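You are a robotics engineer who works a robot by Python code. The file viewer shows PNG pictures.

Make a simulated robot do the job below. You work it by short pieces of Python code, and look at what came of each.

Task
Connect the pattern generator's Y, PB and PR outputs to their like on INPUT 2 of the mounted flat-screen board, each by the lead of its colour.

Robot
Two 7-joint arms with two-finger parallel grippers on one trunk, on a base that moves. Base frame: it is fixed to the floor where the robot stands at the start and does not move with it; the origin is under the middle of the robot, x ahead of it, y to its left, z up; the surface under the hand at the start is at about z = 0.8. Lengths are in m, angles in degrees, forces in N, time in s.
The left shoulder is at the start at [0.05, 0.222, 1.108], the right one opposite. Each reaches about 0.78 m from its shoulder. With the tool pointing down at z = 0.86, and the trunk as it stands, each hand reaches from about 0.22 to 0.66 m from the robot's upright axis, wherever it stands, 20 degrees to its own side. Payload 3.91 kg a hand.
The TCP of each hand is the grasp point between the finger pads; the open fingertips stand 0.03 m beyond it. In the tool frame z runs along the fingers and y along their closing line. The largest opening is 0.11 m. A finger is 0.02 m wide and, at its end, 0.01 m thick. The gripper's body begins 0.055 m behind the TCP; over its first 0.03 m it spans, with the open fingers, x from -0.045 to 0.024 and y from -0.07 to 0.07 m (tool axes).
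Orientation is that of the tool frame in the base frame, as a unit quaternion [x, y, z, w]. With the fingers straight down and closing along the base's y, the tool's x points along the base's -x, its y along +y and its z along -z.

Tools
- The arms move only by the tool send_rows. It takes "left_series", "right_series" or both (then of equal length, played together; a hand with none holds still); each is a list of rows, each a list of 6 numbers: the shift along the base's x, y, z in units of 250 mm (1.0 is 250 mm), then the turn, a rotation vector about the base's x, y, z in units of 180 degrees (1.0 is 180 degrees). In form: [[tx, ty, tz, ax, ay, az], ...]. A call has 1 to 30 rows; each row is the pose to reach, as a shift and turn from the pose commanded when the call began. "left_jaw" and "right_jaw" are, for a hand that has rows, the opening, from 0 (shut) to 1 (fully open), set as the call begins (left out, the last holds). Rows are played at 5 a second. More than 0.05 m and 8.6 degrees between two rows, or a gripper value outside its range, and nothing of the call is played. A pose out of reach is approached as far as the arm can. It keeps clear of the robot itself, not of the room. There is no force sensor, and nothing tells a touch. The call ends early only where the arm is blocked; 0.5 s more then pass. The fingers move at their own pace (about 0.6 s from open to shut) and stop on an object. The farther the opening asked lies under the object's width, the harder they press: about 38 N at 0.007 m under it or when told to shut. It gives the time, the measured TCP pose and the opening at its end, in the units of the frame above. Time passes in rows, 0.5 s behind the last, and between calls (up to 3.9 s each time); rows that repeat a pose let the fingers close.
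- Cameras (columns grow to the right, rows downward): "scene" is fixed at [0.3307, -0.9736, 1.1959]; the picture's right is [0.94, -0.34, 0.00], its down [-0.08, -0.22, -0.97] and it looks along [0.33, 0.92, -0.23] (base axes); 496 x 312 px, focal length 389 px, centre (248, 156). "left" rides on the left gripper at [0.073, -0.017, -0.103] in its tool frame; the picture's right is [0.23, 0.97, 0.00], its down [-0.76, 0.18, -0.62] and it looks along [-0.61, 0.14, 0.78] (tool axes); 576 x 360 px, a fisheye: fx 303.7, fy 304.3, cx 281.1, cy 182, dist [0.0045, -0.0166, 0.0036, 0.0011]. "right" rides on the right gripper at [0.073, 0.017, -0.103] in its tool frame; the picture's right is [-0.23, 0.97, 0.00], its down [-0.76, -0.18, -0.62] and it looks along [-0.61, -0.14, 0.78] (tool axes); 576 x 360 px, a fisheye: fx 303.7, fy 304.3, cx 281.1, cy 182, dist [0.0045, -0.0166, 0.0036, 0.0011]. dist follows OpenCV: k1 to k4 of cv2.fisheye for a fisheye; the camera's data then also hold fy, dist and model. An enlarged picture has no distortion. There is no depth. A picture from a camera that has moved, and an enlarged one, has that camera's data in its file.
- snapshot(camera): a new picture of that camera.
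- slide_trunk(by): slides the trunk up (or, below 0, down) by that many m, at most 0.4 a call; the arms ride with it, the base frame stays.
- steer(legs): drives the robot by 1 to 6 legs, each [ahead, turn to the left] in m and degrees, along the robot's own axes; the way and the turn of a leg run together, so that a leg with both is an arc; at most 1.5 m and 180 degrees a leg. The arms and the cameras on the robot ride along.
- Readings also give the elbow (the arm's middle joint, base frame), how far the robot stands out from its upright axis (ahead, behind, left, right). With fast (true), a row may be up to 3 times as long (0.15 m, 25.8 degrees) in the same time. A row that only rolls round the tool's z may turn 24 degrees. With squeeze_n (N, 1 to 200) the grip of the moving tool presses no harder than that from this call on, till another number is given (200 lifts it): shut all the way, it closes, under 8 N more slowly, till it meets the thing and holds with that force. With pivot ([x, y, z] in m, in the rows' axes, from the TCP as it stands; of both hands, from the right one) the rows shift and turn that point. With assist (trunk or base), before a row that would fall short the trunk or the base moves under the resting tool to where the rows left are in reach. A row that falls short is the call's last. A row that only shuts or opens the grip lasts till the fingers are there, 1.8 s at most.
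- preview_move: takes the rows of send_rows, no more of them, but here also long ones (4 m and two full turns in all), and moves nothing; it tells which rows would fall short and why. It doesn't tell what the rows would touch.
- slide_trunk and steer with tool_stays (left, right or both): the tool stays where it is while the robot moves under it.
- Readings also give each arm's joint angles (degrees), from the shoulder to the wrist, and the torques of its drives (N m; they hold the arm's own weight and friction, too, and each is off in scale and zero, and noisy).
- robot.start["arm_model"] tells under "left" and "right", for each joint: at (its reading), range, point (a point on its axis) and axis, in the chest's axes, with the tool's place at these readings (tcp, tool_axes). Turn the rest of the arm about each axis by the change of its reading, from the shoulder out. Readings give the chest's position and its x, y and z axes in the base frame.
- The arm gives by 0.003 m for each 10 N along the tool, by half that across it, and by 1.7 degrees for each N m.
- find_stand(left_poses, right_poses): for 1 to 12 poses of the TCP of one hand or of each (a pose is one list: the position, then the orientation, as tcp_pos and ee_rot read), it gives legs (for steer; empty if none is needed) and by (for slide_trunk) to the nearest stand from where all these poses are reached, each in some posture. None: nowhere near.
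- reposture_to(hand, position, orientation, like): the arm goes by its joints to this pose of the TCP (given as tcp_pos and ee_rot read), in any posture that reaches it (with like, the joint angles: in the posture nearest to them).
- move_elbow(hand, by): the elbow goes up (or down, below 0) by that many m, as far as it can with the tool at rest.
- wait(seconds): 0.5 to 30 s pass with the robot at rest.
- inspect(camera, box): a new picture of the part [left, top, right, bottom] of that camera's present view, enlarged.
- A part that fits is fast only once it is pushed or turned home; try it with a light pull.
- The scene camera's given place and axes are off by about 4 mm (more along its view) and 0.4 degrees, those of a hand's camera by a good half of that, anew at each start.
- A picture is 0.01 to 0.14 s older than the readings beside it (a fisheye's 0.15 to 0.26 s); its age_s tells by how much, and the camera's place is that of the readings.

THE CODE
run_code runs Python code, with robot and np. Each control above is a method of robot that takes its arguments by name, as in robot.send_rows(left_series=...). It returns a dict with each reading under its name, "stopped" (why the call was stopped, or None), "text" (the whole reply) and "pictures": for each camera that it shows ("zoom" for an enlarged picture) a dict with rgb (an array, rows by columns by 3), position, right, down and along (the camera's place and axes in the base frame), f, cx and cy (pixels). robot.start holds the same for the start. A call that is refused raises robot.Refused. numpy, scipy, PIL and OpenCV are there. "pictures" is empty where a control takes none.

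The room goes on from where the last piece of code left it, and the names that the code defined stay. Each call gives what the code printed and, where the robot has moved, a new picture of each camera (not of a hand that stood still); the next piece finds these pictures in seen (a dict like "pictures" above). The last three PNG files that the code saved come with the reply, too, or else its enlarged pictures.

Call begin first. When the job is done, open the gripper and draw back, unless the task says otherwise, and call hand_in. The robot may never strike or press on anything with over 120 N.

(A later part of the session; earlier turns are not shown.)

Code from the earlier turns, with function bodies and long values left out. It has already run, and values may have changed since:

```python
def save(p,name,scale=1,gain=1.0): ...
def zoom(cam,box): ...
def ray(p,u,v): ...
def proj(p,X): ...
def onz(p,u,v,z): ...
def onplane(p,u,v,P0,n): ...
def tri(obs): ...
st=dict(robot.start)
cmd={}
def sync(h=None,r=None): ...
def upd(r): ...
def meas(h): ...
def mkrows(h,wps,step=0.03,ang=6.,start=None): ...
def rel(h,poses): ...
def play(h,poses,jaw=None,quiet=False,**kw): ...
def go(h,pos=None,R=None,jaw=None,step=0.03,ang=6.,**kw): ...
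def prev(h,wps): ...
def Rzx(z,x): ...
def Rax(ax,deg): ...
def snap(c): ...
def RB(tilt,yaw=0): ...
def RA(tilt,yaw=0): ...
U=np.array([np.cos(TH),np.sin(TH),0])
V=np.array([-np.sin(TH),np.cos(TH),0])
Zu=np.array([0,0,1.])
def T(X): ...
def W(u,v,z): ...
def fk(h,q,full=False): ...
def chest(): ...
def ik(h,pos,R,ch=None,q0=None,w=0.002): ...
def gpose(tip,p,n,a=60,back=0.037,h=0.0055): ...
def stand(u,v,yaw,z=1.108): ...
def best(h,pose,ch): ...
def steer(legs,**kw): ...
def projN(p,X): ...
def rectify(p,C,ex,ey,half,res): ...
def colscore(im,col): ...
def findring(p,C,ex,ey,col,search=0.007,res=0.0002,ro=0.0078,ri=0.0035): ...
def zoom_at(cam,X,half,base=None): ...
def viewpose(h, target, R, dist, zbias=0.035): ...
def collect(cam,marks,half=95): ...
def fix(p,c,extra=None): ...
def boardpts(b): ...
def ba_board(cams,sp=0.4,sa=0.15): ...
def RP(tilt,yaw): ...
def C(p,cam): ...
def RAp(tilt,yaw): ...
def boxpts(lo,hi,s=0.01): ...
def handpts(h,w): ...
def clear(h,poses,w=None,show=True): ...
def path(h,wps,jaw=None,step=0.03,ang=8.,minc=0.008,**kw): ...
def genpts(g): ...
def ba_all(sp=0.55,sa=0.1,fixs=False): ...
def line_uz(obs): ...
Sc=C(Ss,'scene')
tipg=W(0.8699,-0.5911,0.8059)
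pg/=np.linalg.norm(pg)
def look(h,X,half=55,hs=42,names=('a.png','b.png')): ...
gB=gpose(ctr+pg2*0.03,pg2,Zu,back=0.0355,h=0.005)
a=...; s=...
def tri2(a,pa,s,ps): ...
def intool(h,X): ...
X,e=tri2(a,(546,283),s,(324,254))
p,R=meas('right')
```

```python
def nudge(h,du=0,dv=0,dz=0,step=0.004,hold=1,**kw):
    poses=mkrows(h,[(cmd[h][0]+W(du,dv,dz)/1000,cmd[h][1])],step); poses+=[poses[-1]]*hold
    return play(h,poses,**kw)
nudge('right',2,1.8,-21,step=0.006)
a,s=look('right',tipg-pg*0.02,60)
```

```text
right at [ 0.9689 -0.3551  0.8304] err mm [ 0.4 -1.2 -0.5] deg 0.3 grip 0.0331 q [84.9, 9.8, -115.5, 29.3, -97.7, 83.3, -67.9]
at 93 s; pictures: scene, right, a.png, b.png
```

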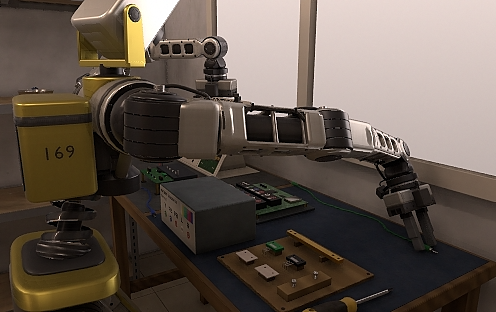

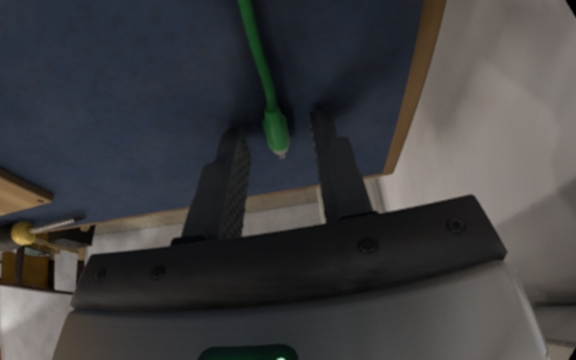

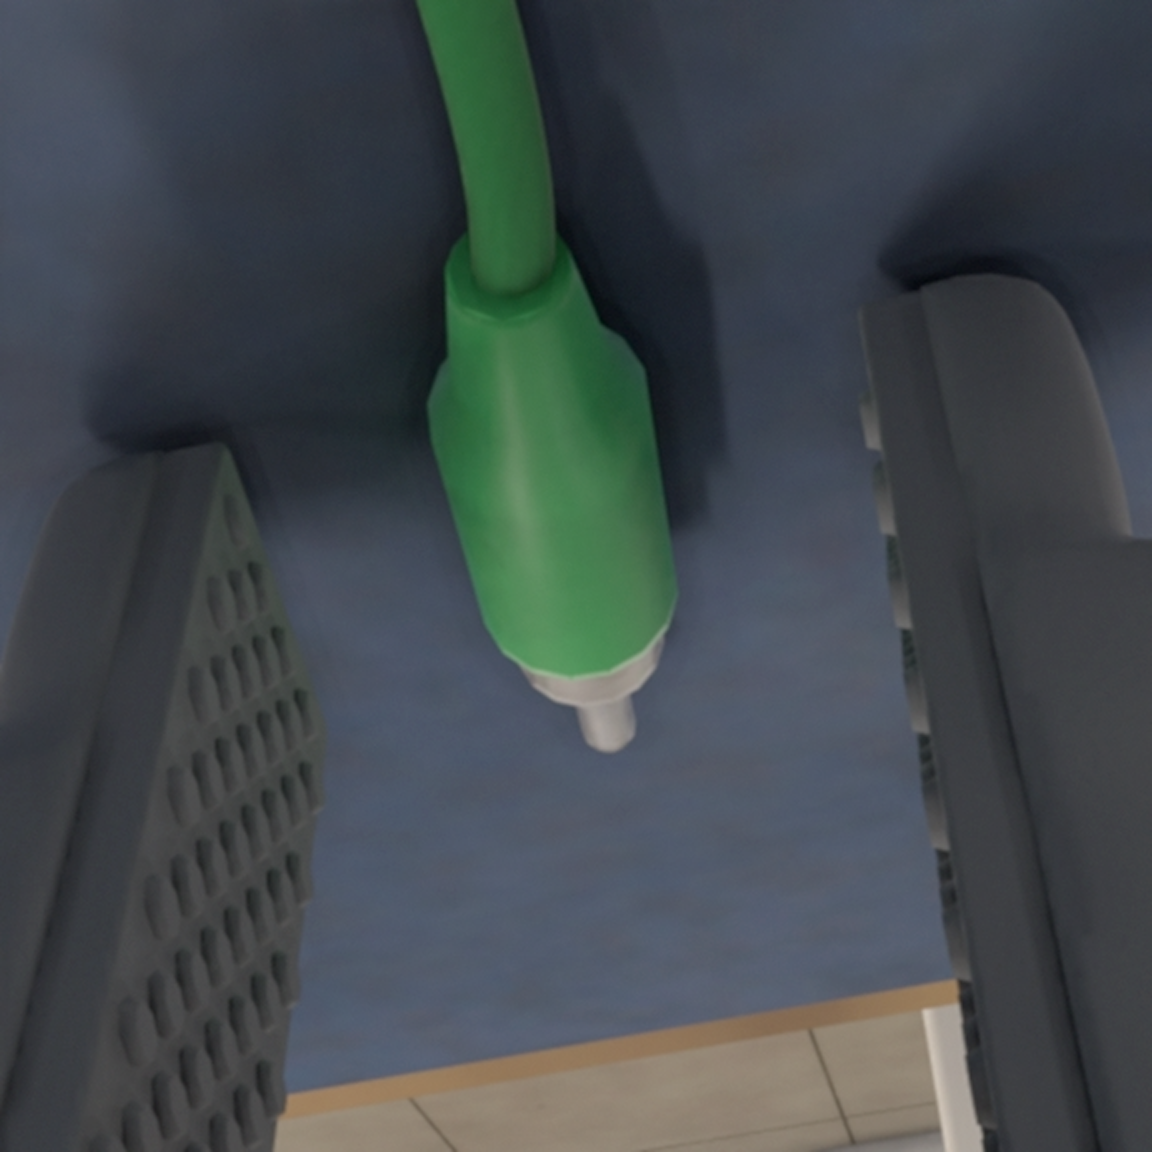

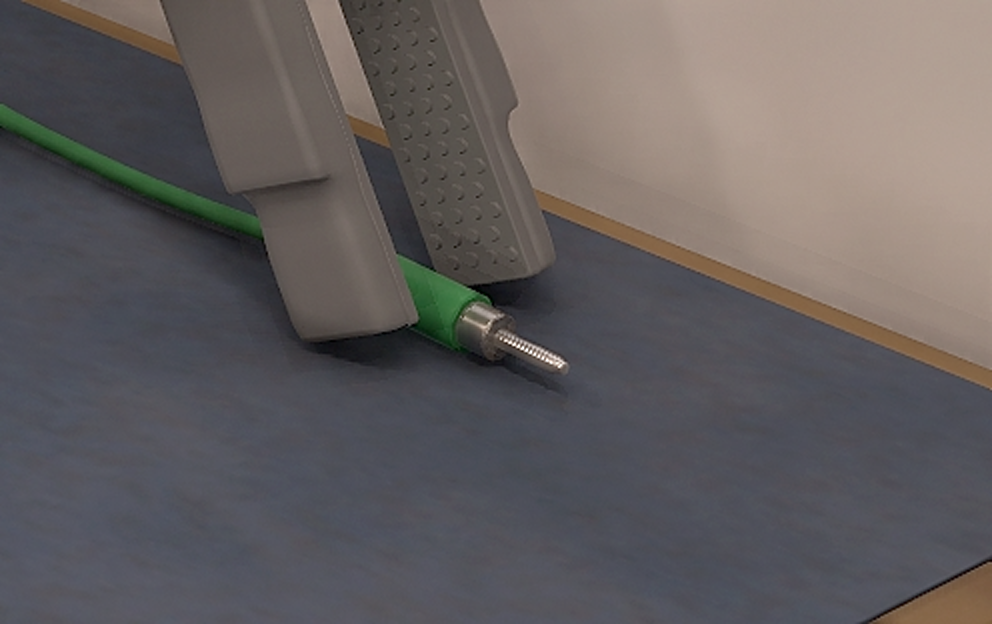

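```python
def grip(h,jaw,n=5,**kw): return play(h,[cmd[h]]*n,jaw=jaw,**kw)
grip('right',0.16,3); grip('right',0.0,5)
nudge('right',-6,0,15,step=0.007)
a,s=look('right',tipg-pg*0.02+W(-0.006,0,0.015),60)
```

```text
right at [ 0.9689 -0.3552  0.8303] err mm [ 0.4 -1.3 -0.6] deg 0.3 grip 0.0179 q [84.9, 9.8, -115.5, 29.4, -97.7, 83.3, -67.8]
right at [ 0.9688 -0.3551  0.8305] err mm [ 0.3 -1.2 -0.4] deg 0.3 grip 0.01 q [85.0, 9.8, -115.5, 29.4, -97.7, 83.3, -67.8]
right at [ 0.9622 -0.3567  0.8467] err mm [-0.4 -1.5  0.8] deg 0.3 grip 0.01 q [87.8, 13.2, -115.5, 36.9, -97.9, 84.9, -64.8]
at 96 s; pictures: scene, right, a.png, b.png
```

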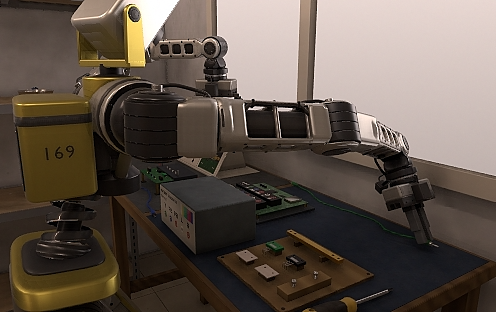

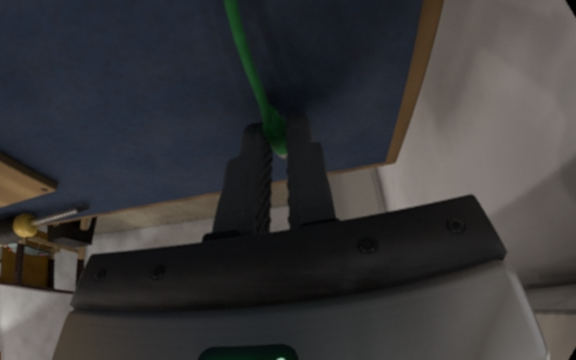

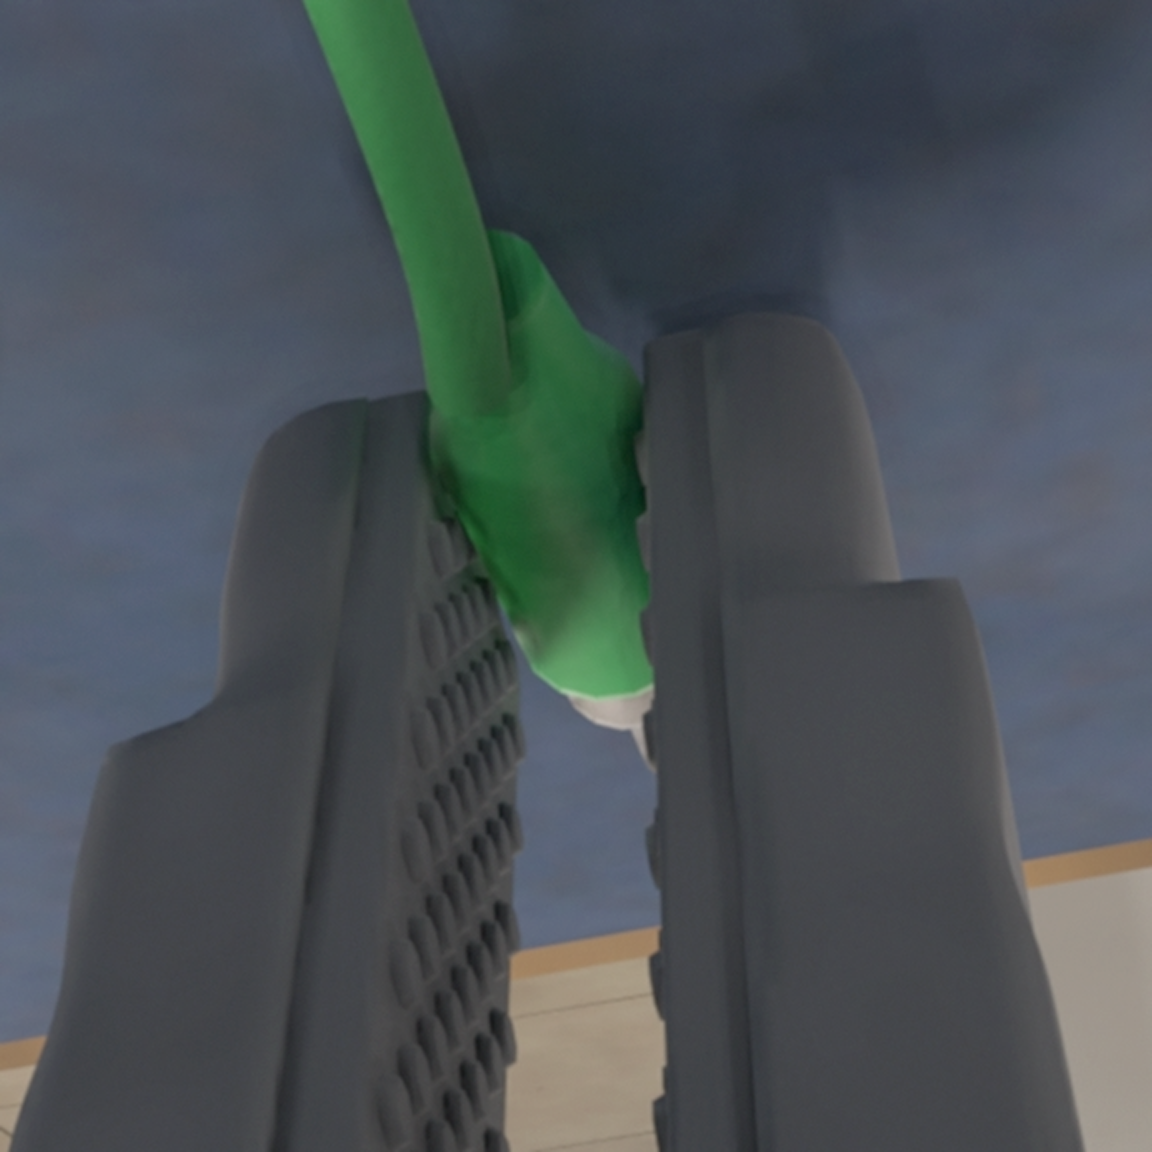

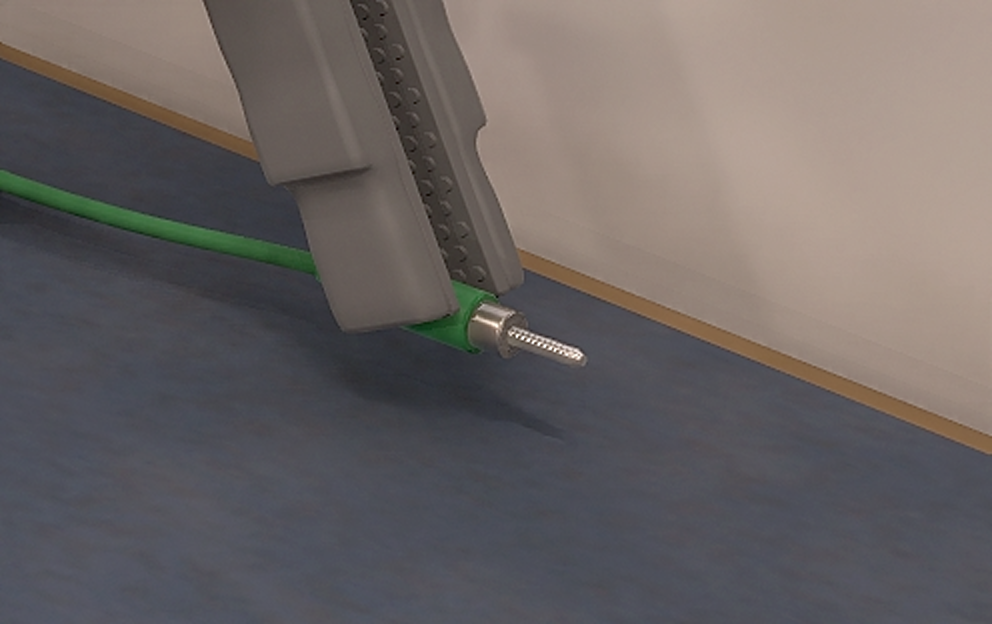

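```python
def Rpn(p,n,a=60): return gpose([0,0,0],p,n,a)[1]
def nroll(d): return np.cos(np.radians(d))*Zu-np.sin(np.radians(d))*U
wps=[(W(0.85,-0.53,0.95),Rpn(-V,nroll(10))),(W(0.85,-0.50,1.10),Rpn(-V,nroll(40))),(W(0.84,-0.47,1.25),Rpn(-V,nroll(65))),(W(0.80,-0.45,1.42),Rpn(-V,nroll(85)))]
q=st['right_joint angles']
for po in wps:
    q,e,ea,el=ik('right',*po,q0=q); print(round(e,1),round(ea,1),np.round(q),T(el))
prev('right',wps)
path('right',wps[:2],step=0.02,ang=5)
save(snap('left'),'a.png',2,1.3)
```

```text
0.0 0.0 [  98.   25. -104.   64. -108.   95.  -49.] [ 0.5821 -0.5938  1.1412]
0.0 0.0 [ 108.   31.  -94.   84. -124.   99.  -32.] [ 0.5588 -0.6228  1.1869]
0.0 0.0 [ 116.   28.  -86.   87. -138.  101.  -27.] [ 0.5489 -0.6095  1.2291]
0.0 0.0 [ 127.   21.  -78.   77. -148.  100.  -32.] [ 0.5309 -0.5764  1.2818]
every row is in reach
clearance [('body-wall', np.float64(20.1), 0), ('finger-table', np.float64(32.1), 0), ('wrist-wall', np.float64(46.2), 0)]
right at [ 0.9346 -0.3117  1.1012] err mm [-0.8  0.6  1.2] deg 0.2 grip 0.01 q [119.7, 28.9, -111.7, 84.3, -112.0, 89.0, -27.5]
at 99 s; pictures: scene, right, a.png
```

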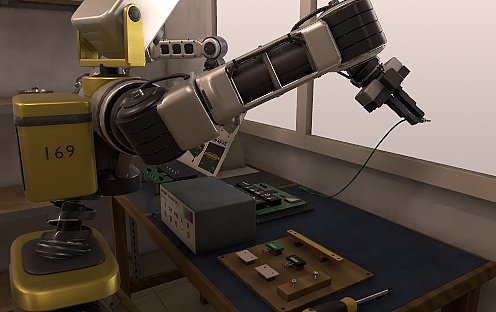

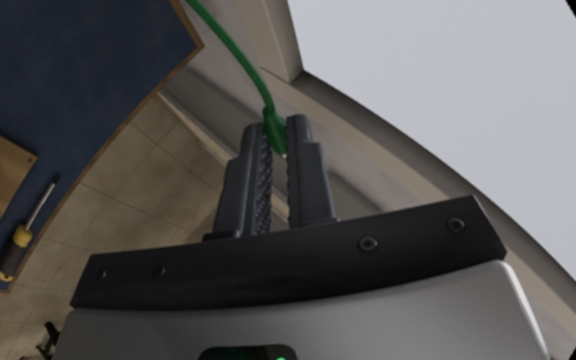

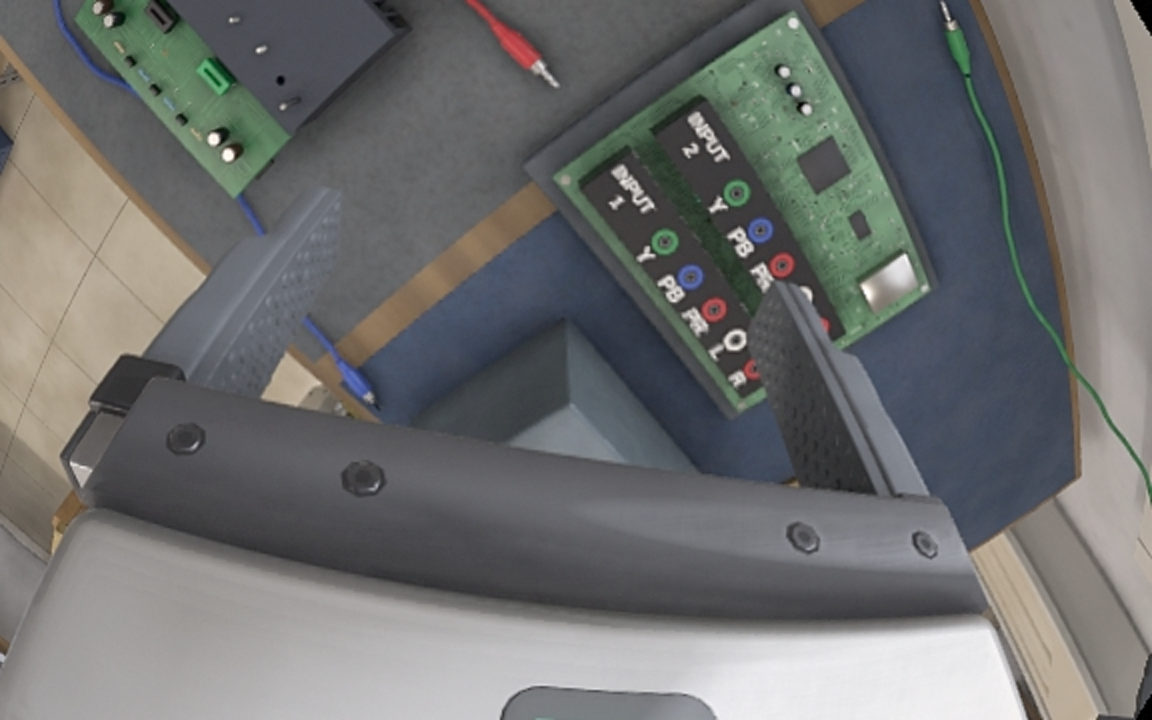

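```python
path('right',wps[2:3],step=0.012,ang=4)
save(snap('scene'),'a.png',2,1.3)
path('right',[(W(0.83,-0.46,1.32),Rpn(-V,nroll(73))),wps[3]],step=0.008,ang=4)
robot.wait(seconds=3)
save(snap('scene'),'b.png',2,1.3)
```

```text
clearance [('finger-wall', np.float64(71.9), 0), ('body-wall', np.float64(75.5), 0), ('cam-wall', np.float64(93.0), 0)]
right at [ 0.917  -0.2852  1.2504] err mm [-2.4 -0.1  0.4] deg 0.3 grip 0.01 q [131.7, 26.9, -108.3, 87.5, -121.9, 90.0, -18.1]
clearance [('finger-wall', np.float64(79.7), 0), ('body-wall', np.float64(118.0), 0), ('cam-wall', np.float64(123.1), 0)]
right at [ 0.8752 -0.2748  1.4206] err mm [-0.9 -1.   0.6] deg 0.5 grip 0.01 q [143.1, 21.6, -102.8, 77.7, -128.2, 89.6, -20.8]
at 112 s; pictures: scene, right, a.png, b.png
```

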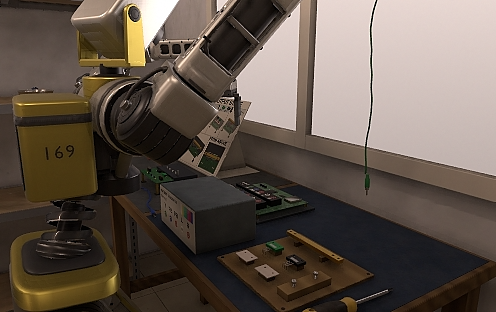

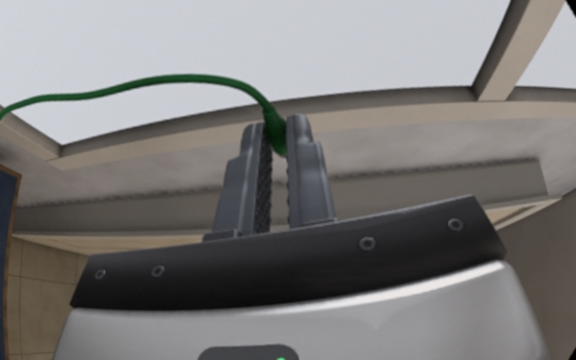

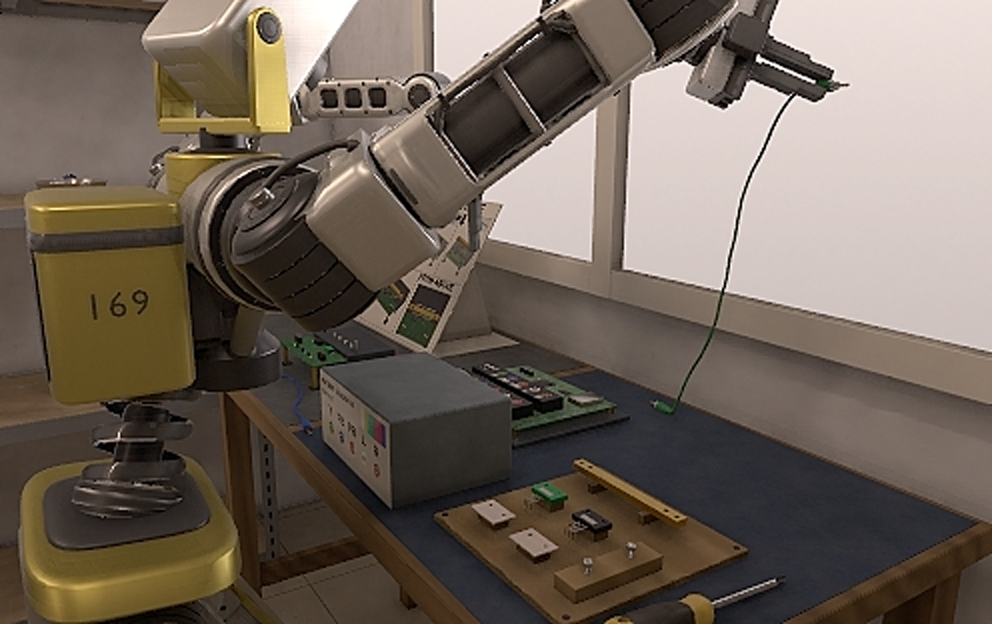

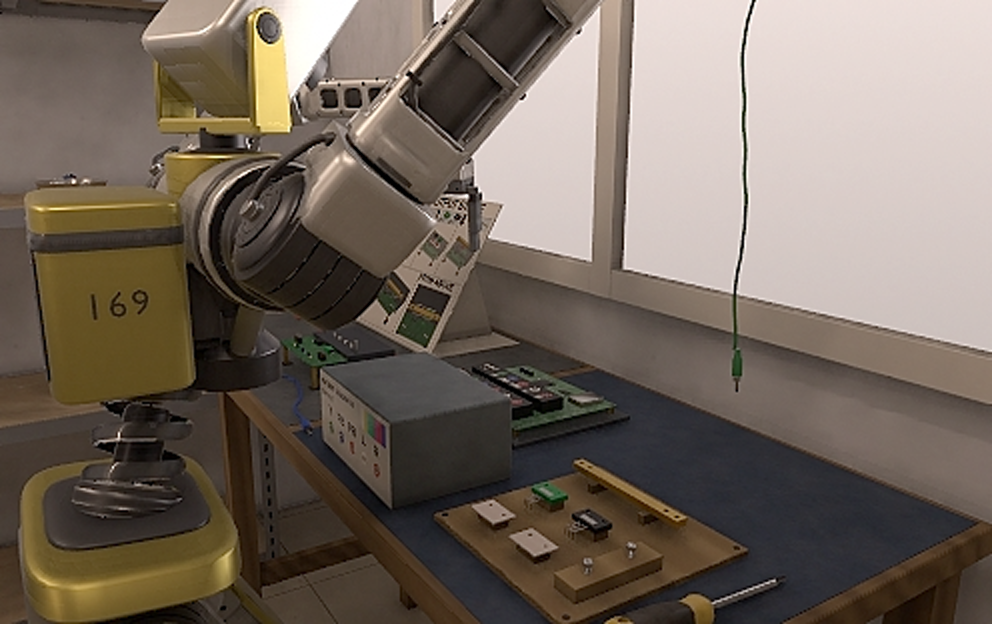

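```python
path('right',[(W(0.77,-0.42,1.45),wps[3][1]),(W(0.72,-0.38,1.48),wps[3][1])],step=0.005)
tipA=W(0.72,-0.33,0.93)
gA=gpose(tipA,-Zu,V,back=0.0355,h=0.008)
print(best('left',gA,chest()))
path('left',[(W(0.66,-0.08,1.05),RP(0,80)),(gA[0]+V*0.08+Zu*0.03,gA[1])],jaw=0.45,step=0.02,ang=6)
robot.wait(seconds=5)
La=snap('left'); Sa=snap('scene'); save(La,'a.png',2,1.3); save(Sa,'b.png',2,1.3)
```

```text
clearance [('finger-wall', np.float64(123.6), 0), ('cam-wall', np.float64(179.5), 0), ('body-wall', np.float64(185.1), 0)]
right at [ 0.7827 -0.2224  1.4805] err mm [-0.6 -0.4  0.5] deg 0.5 grip 0.01 q [151.6, 10.8, -96.8, 70.5, -121.4, 99.6, -25.3]
err 0.0 margin 36 q [ 85  33 -92  95 128 -37 129] elbow [0.57 0.1  1.09]
clearance [('body-gen', np.float64(114.1), 34), ('finger-gen', np.float64(122.1), 11), ('wrist-card3', np.float64(130.1), 33)]
NOT MOVED: left hand would fall short: row 2 (row 2: joint 7 at its end (1 is at the shoulder); short by 0.033 m and 35.0 degrees; another posture of the arm reaches the last pose; with assist the robot looks for a place from which the rows are in reach)
at 130 s; pictures: scene, right, a.png, b.png
```

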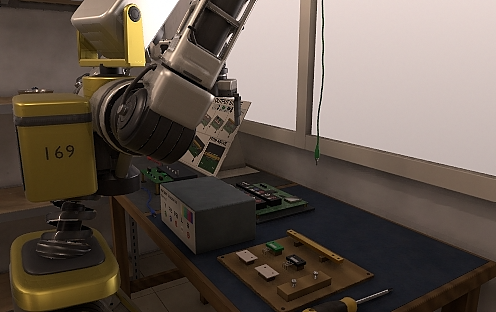

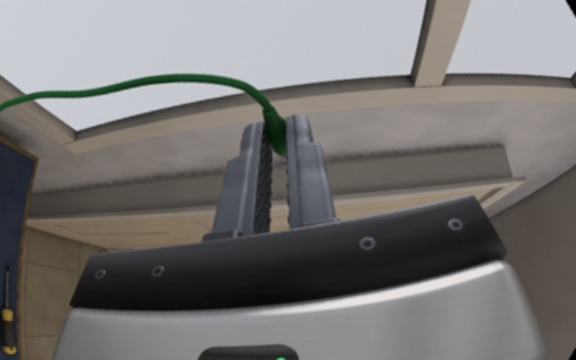

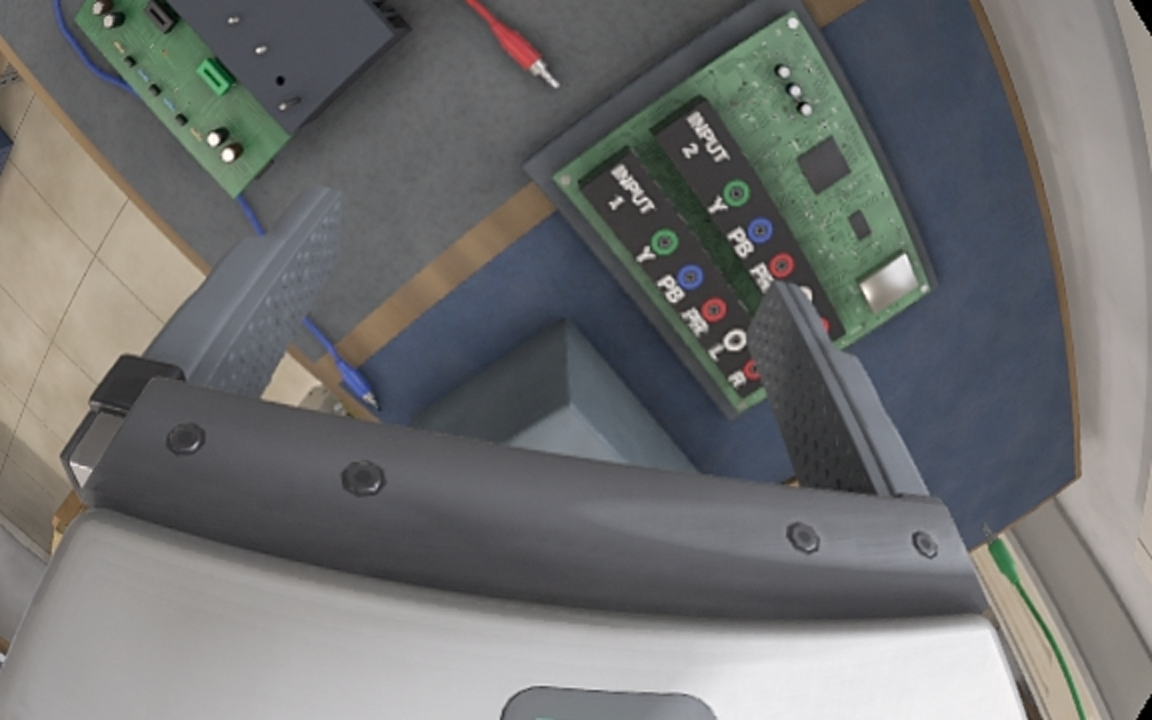

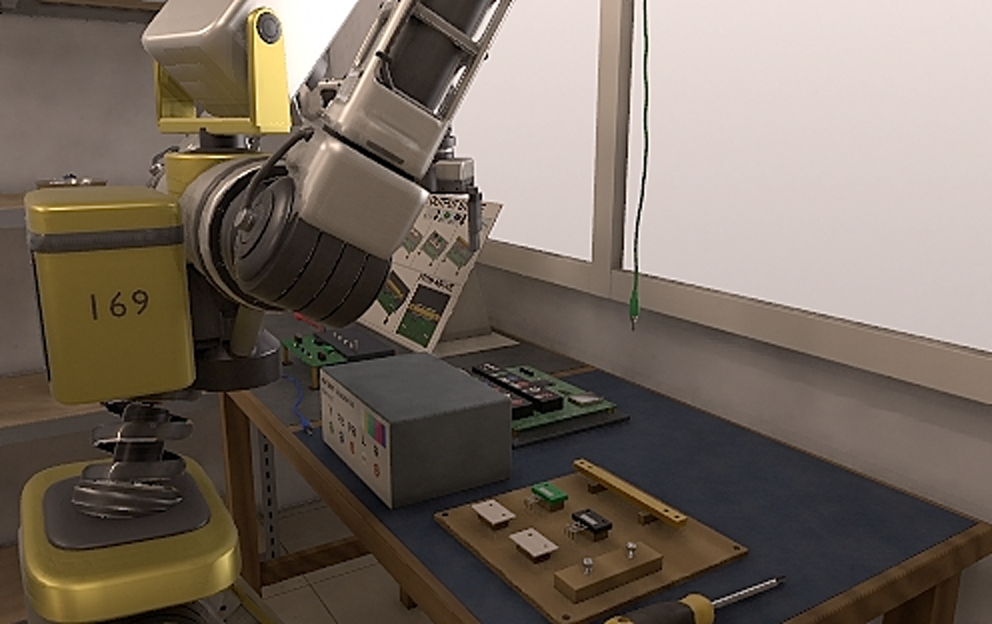

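```python
path('left',[(W(0.62,-0.03,1.05),RP(0,150)),(W(0.66,-0.1,1.05),RP(0,250)),(gA[0]+V*0.06+Zu*0.02,gA[1])],jaw=0.45,step=0.02,ang=7)
robot.wait(seconds=2)
a,s=look('left',tipA+Zu*0.03,70,50)
```

```text
clearance [('body-gen', np.float64(106.6), 39), ('finger-gen', np.float64(116.6), 35), ('cam-card3', np.float64(129.0), 0)]
NOT MOVED: left hand would fall short: row 2, 3 (row 2: joint 6, 7 at its end (1 is at the shoulder); short by 0.015 m and 48.0 degrees; another posture of the arm reaches the last pose; with assist the robot looks for a place from which the rows are in reach)
at 132 s; pictures: scene, a.png, b.png
```

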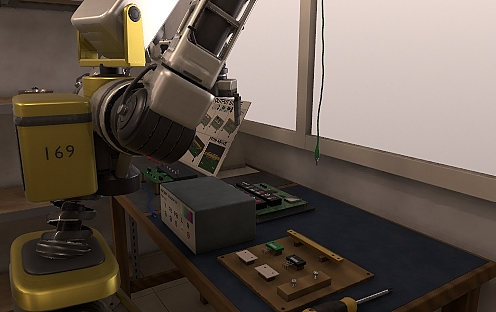

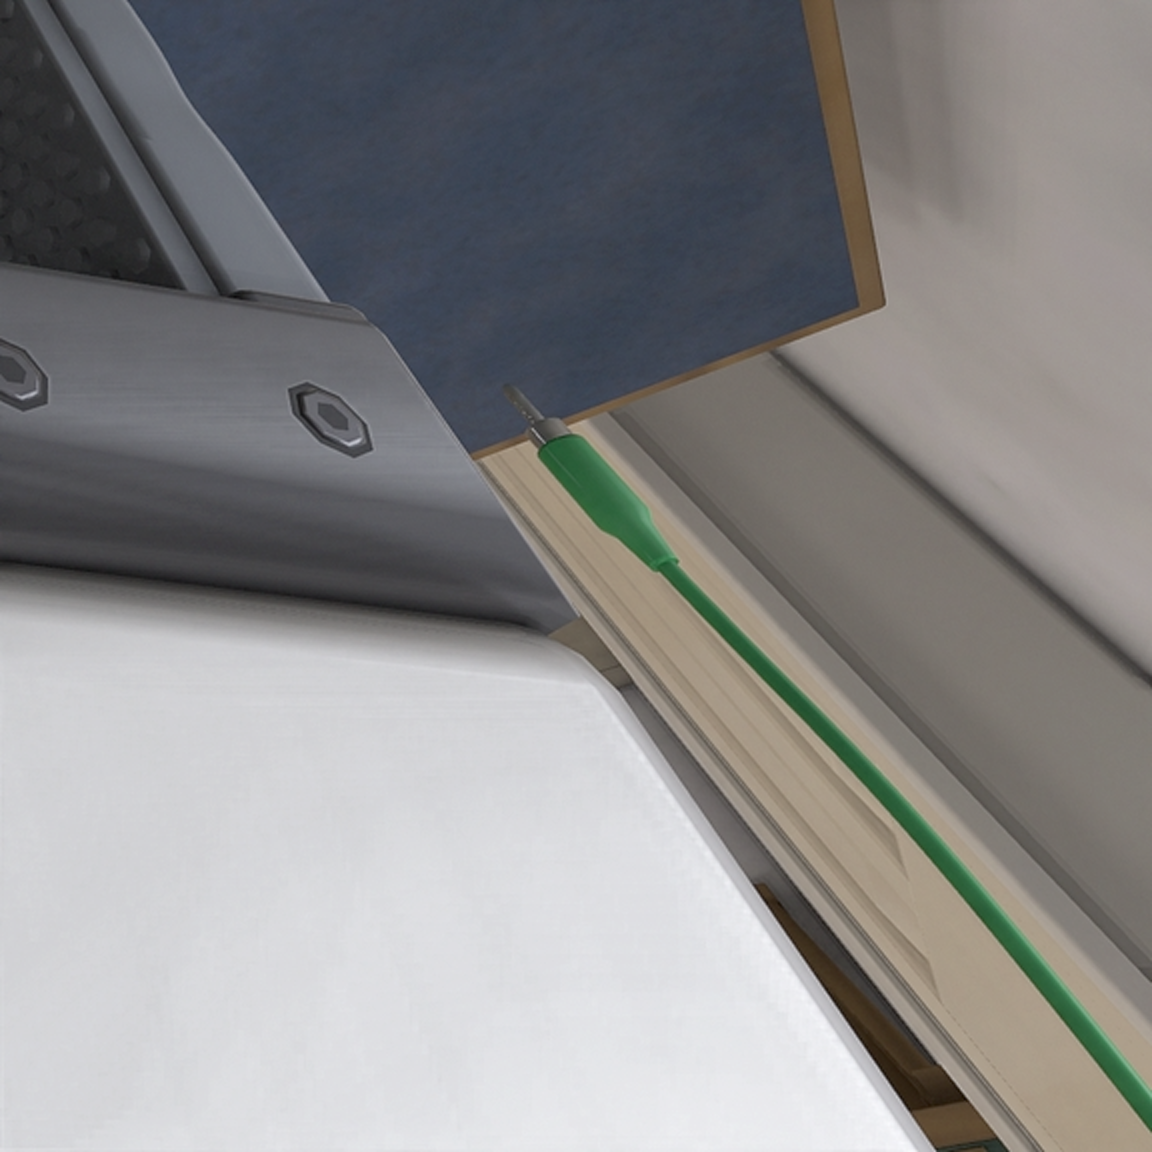

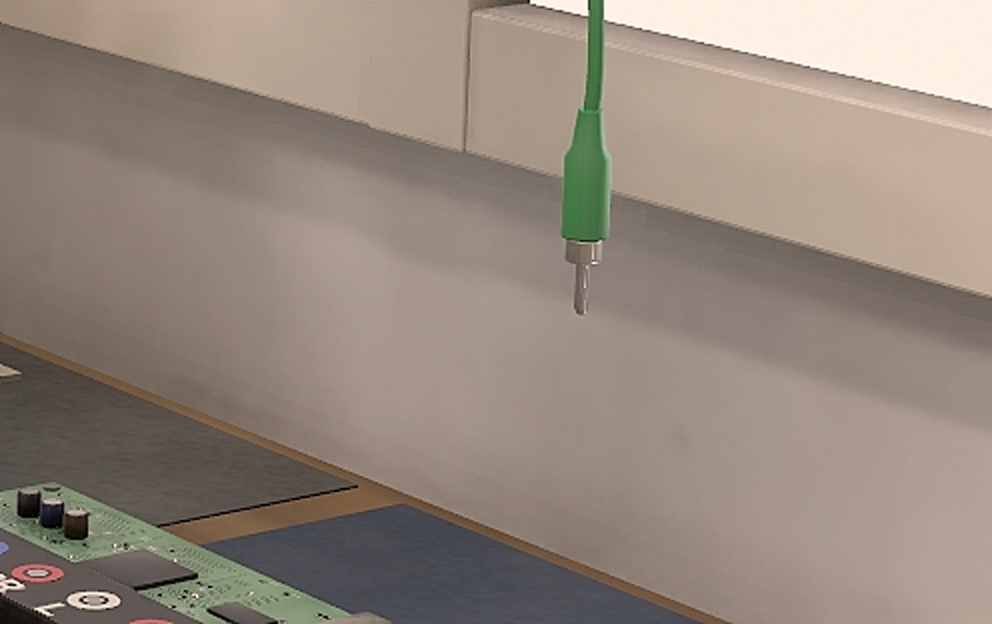

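```python
tipA,e=tri2(a,(506,386),s,(581,314)); rearA,e2=tri2(a,(664,562),s,(592,110)); print(T(tipA),e,T(rearA),e2,np.linalg.norm(tipA-rearA))
pA=(tipA-rearA)/np.linalg.norm(tipA-rearA); print(T(pA))
gA=gpose(tipA,pA,V,back=0.0355,h=0.008)
ok=path('left',[(W(0.62,-0.03,1.05),RP(0,170))],jaw=0.45,step=0.02,ang=7)
ok=ok and path('left',[(W(0.66,-0.1,1.05),RP(0,250)),(gA[0]+V*0.05+Zu*0.01,gA[1])],step=0.02,ang=7)
if ok:
    robot.wait(seconds=2)
    a,s=look('left',tipA+Zu*0.03,70,50)
```

```text
[ 0.7513 -0.3301  0.9546] 0.96 [ 0.7517 -0.3301  1.0057] 1.36 0.05108325638660315
[-0.0079 -0.0001 -1.    ]
clearance [('finger-gen', np.float64(128.0), 18), ('cam-card3', np.float64(128.9), 0), ('body-card3', np.float64(141.6), 10)]
left at [0.6127 0.0992 1.0487] err mm [ 0.  -0.4 -1.3] deg 0.3 grip 0.0496 q [140.3, 54.6, -123.1, 117.2, 118.6, -87.2, 44.0]
clearance [('finger-gen', np.float64(127.5), 10), ('body-wall', np.float64(130.8), 21), ('body-gen', np.float64(139.5), 21)]
left at [ 0.7884 -0.0952  1.0076] err mm [-0.3 -0.   1.1] deg 0.5 grip 0.0496 q [92.9, 36.7, -95.6, 88.7, 142.0, -44.6, 119.4]
at 144 s; pictures: scene, left, a.png, b.png
```

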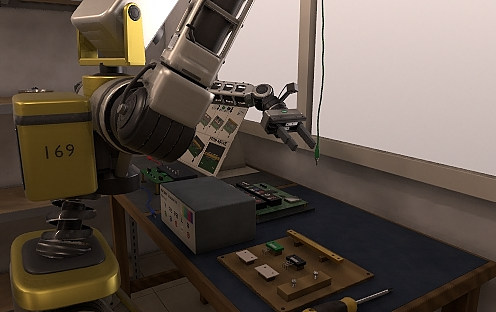

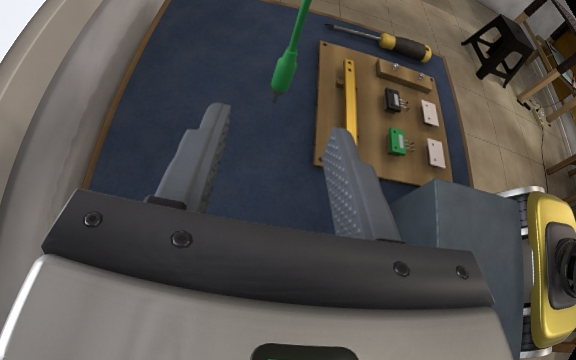

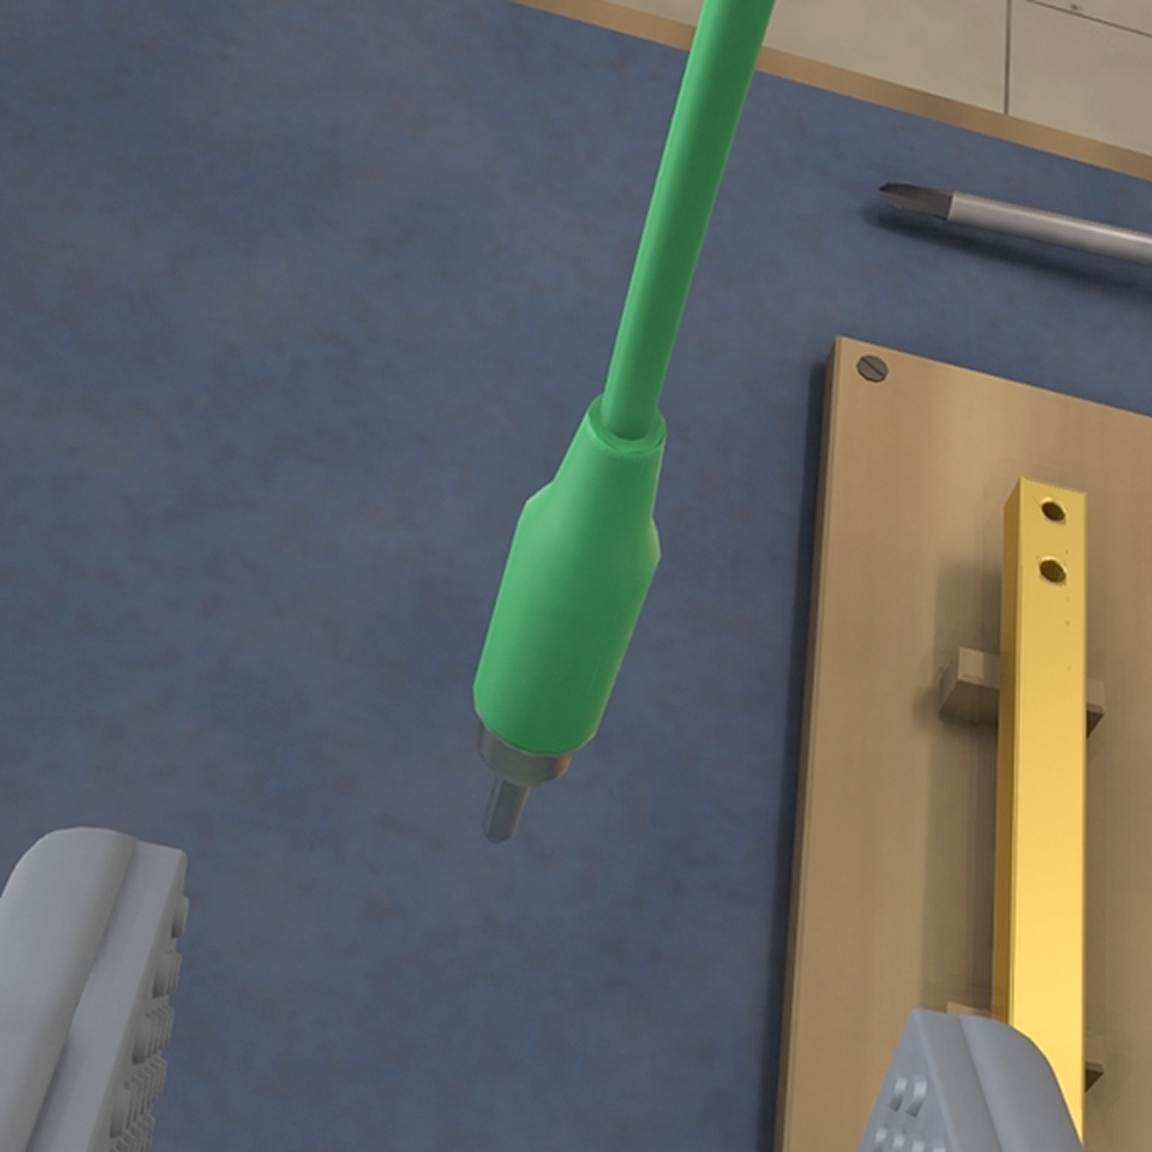

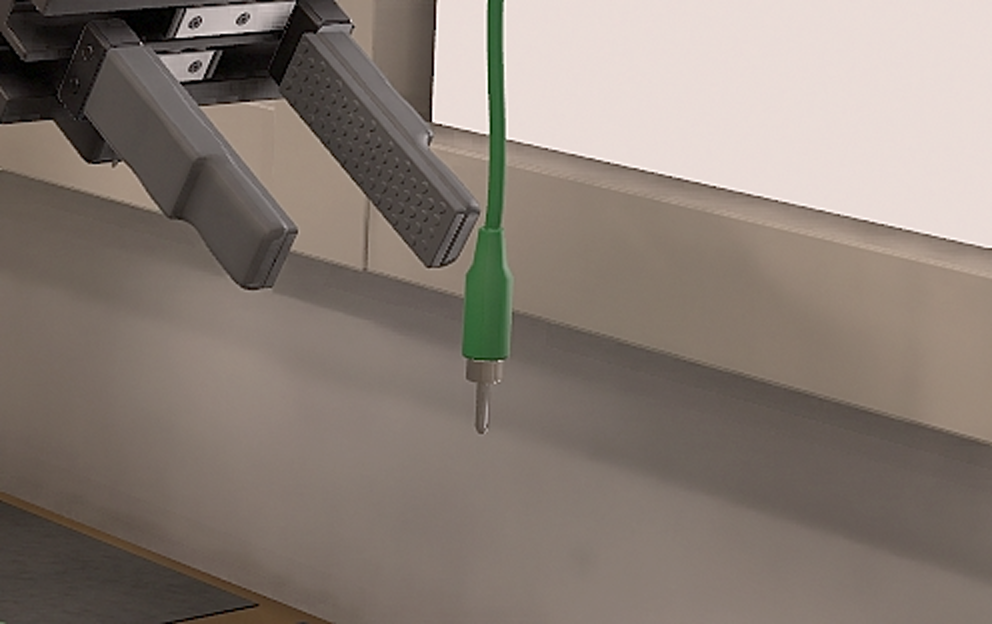

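```python
tipA,e=tri2(a,(498,834),s,(483,433)); rearA,e2=tri2(a,(627,424),s,(492,230)); print(T(tipA),e,T(rearA),e2,np.linalg.norm(tipA-rearA))
pA=(tipA-rearA)/np.linalg.norm(tipA-rearA); print(T(pA))
gA=gpose(tipA,pA,V,back=0.0355,h=0.008)
if path('left',[(gA[0]+V*0.03,gA[1]),gA],step=0.008,jaw=0.35):
    robot.wait(seconds=1)
    a,s=look('left',tipA+Zu*0.025,60,42)
```

```text
[ 0.7512 -0.331   0.9551] 0.24 [ 0.7512 -0.3311  1.0063] 0.22 0.05115962876169252
[ 0.0004  0.0035 -1.    ]
clearance [('body-wall', np.float64(131.2), 0), ('body-gen', np.float64(132.7), 2), ('finger-jig', np.float64(136.5), 6)]
left at [ 0.7977 -0.1445  0.9958] err mm [-1.1  0.7 -1.3] deg 0.4 grip 0.039 q [92.0, 29.1, -96.5, 86.4, 139.1, -39.5, 122.6]
at 147 s; pictures: scene, left, a.png, b.png
```

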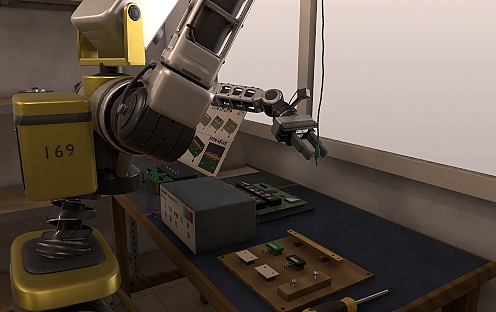

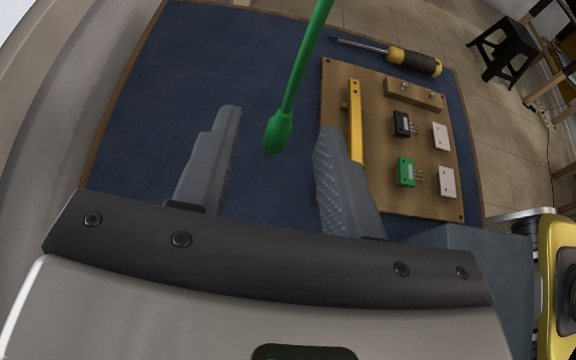

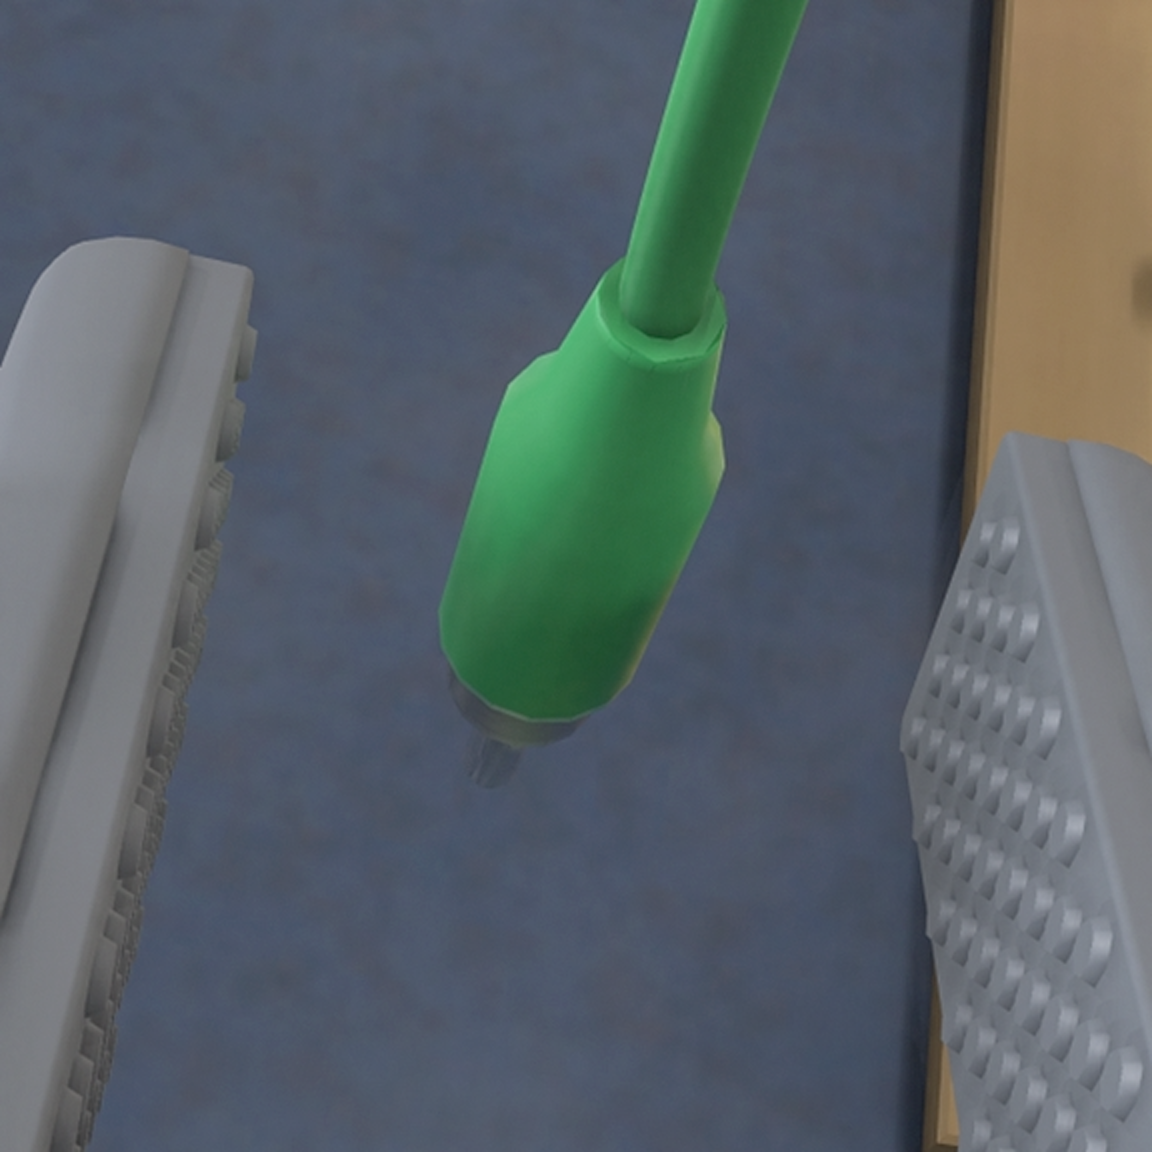

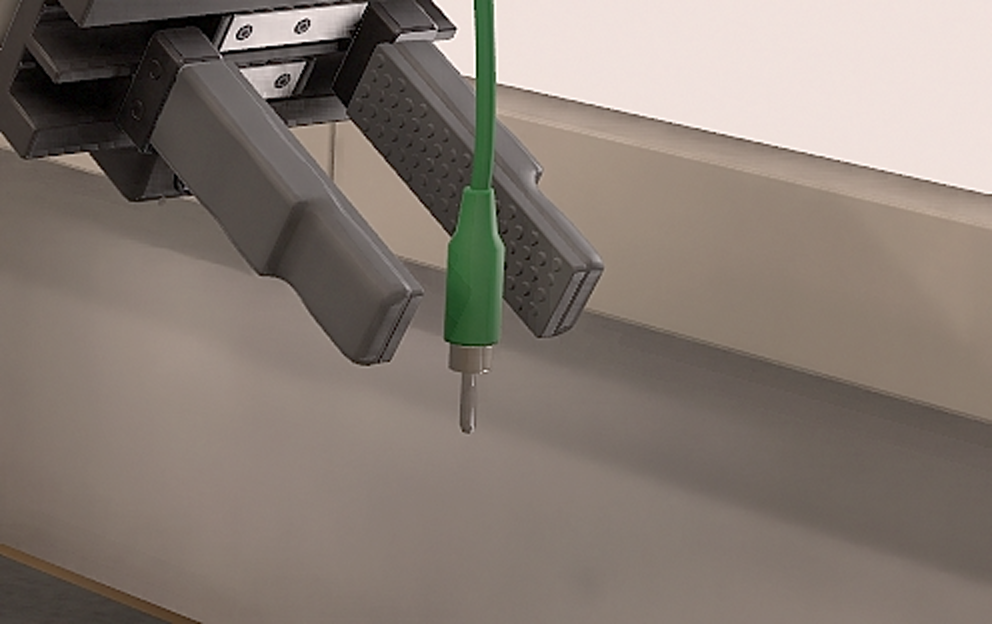

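```python
nudge('left',1,-1.2,1.2)
grip('left',0.17,4); grip('left',0.0,5)
a,s=look('left',tipA+Zu*0.025,60,42)
```

```text
left at [ 0.8    -0.1472  0.9973] err mm [-0.1 -1.  -1. ] deg 0.4 grip 0.039 q [92.2, 28.8, -96.3, 86.0, 139.2, -39.6, 122.8]
left at [ 0.8    -0.1472  0.9973] err mm [-0.1 -1.  -1. ] deg 0.4 grip 0.0188 q [92.2, 28.8, -96.3, 86.0, 139.2, -39.6, 122.8]
left at [ 0.8    -0.1472  0.9973] err mm [-0.1 -1.  -1. ] deg 0.4 grip 0.0096 q [92.2, 28.8, -96.3, 86.0, 139.2, -39.7, 122.8]
at 150 s; pictures: scene, left, a.png, b.png
```

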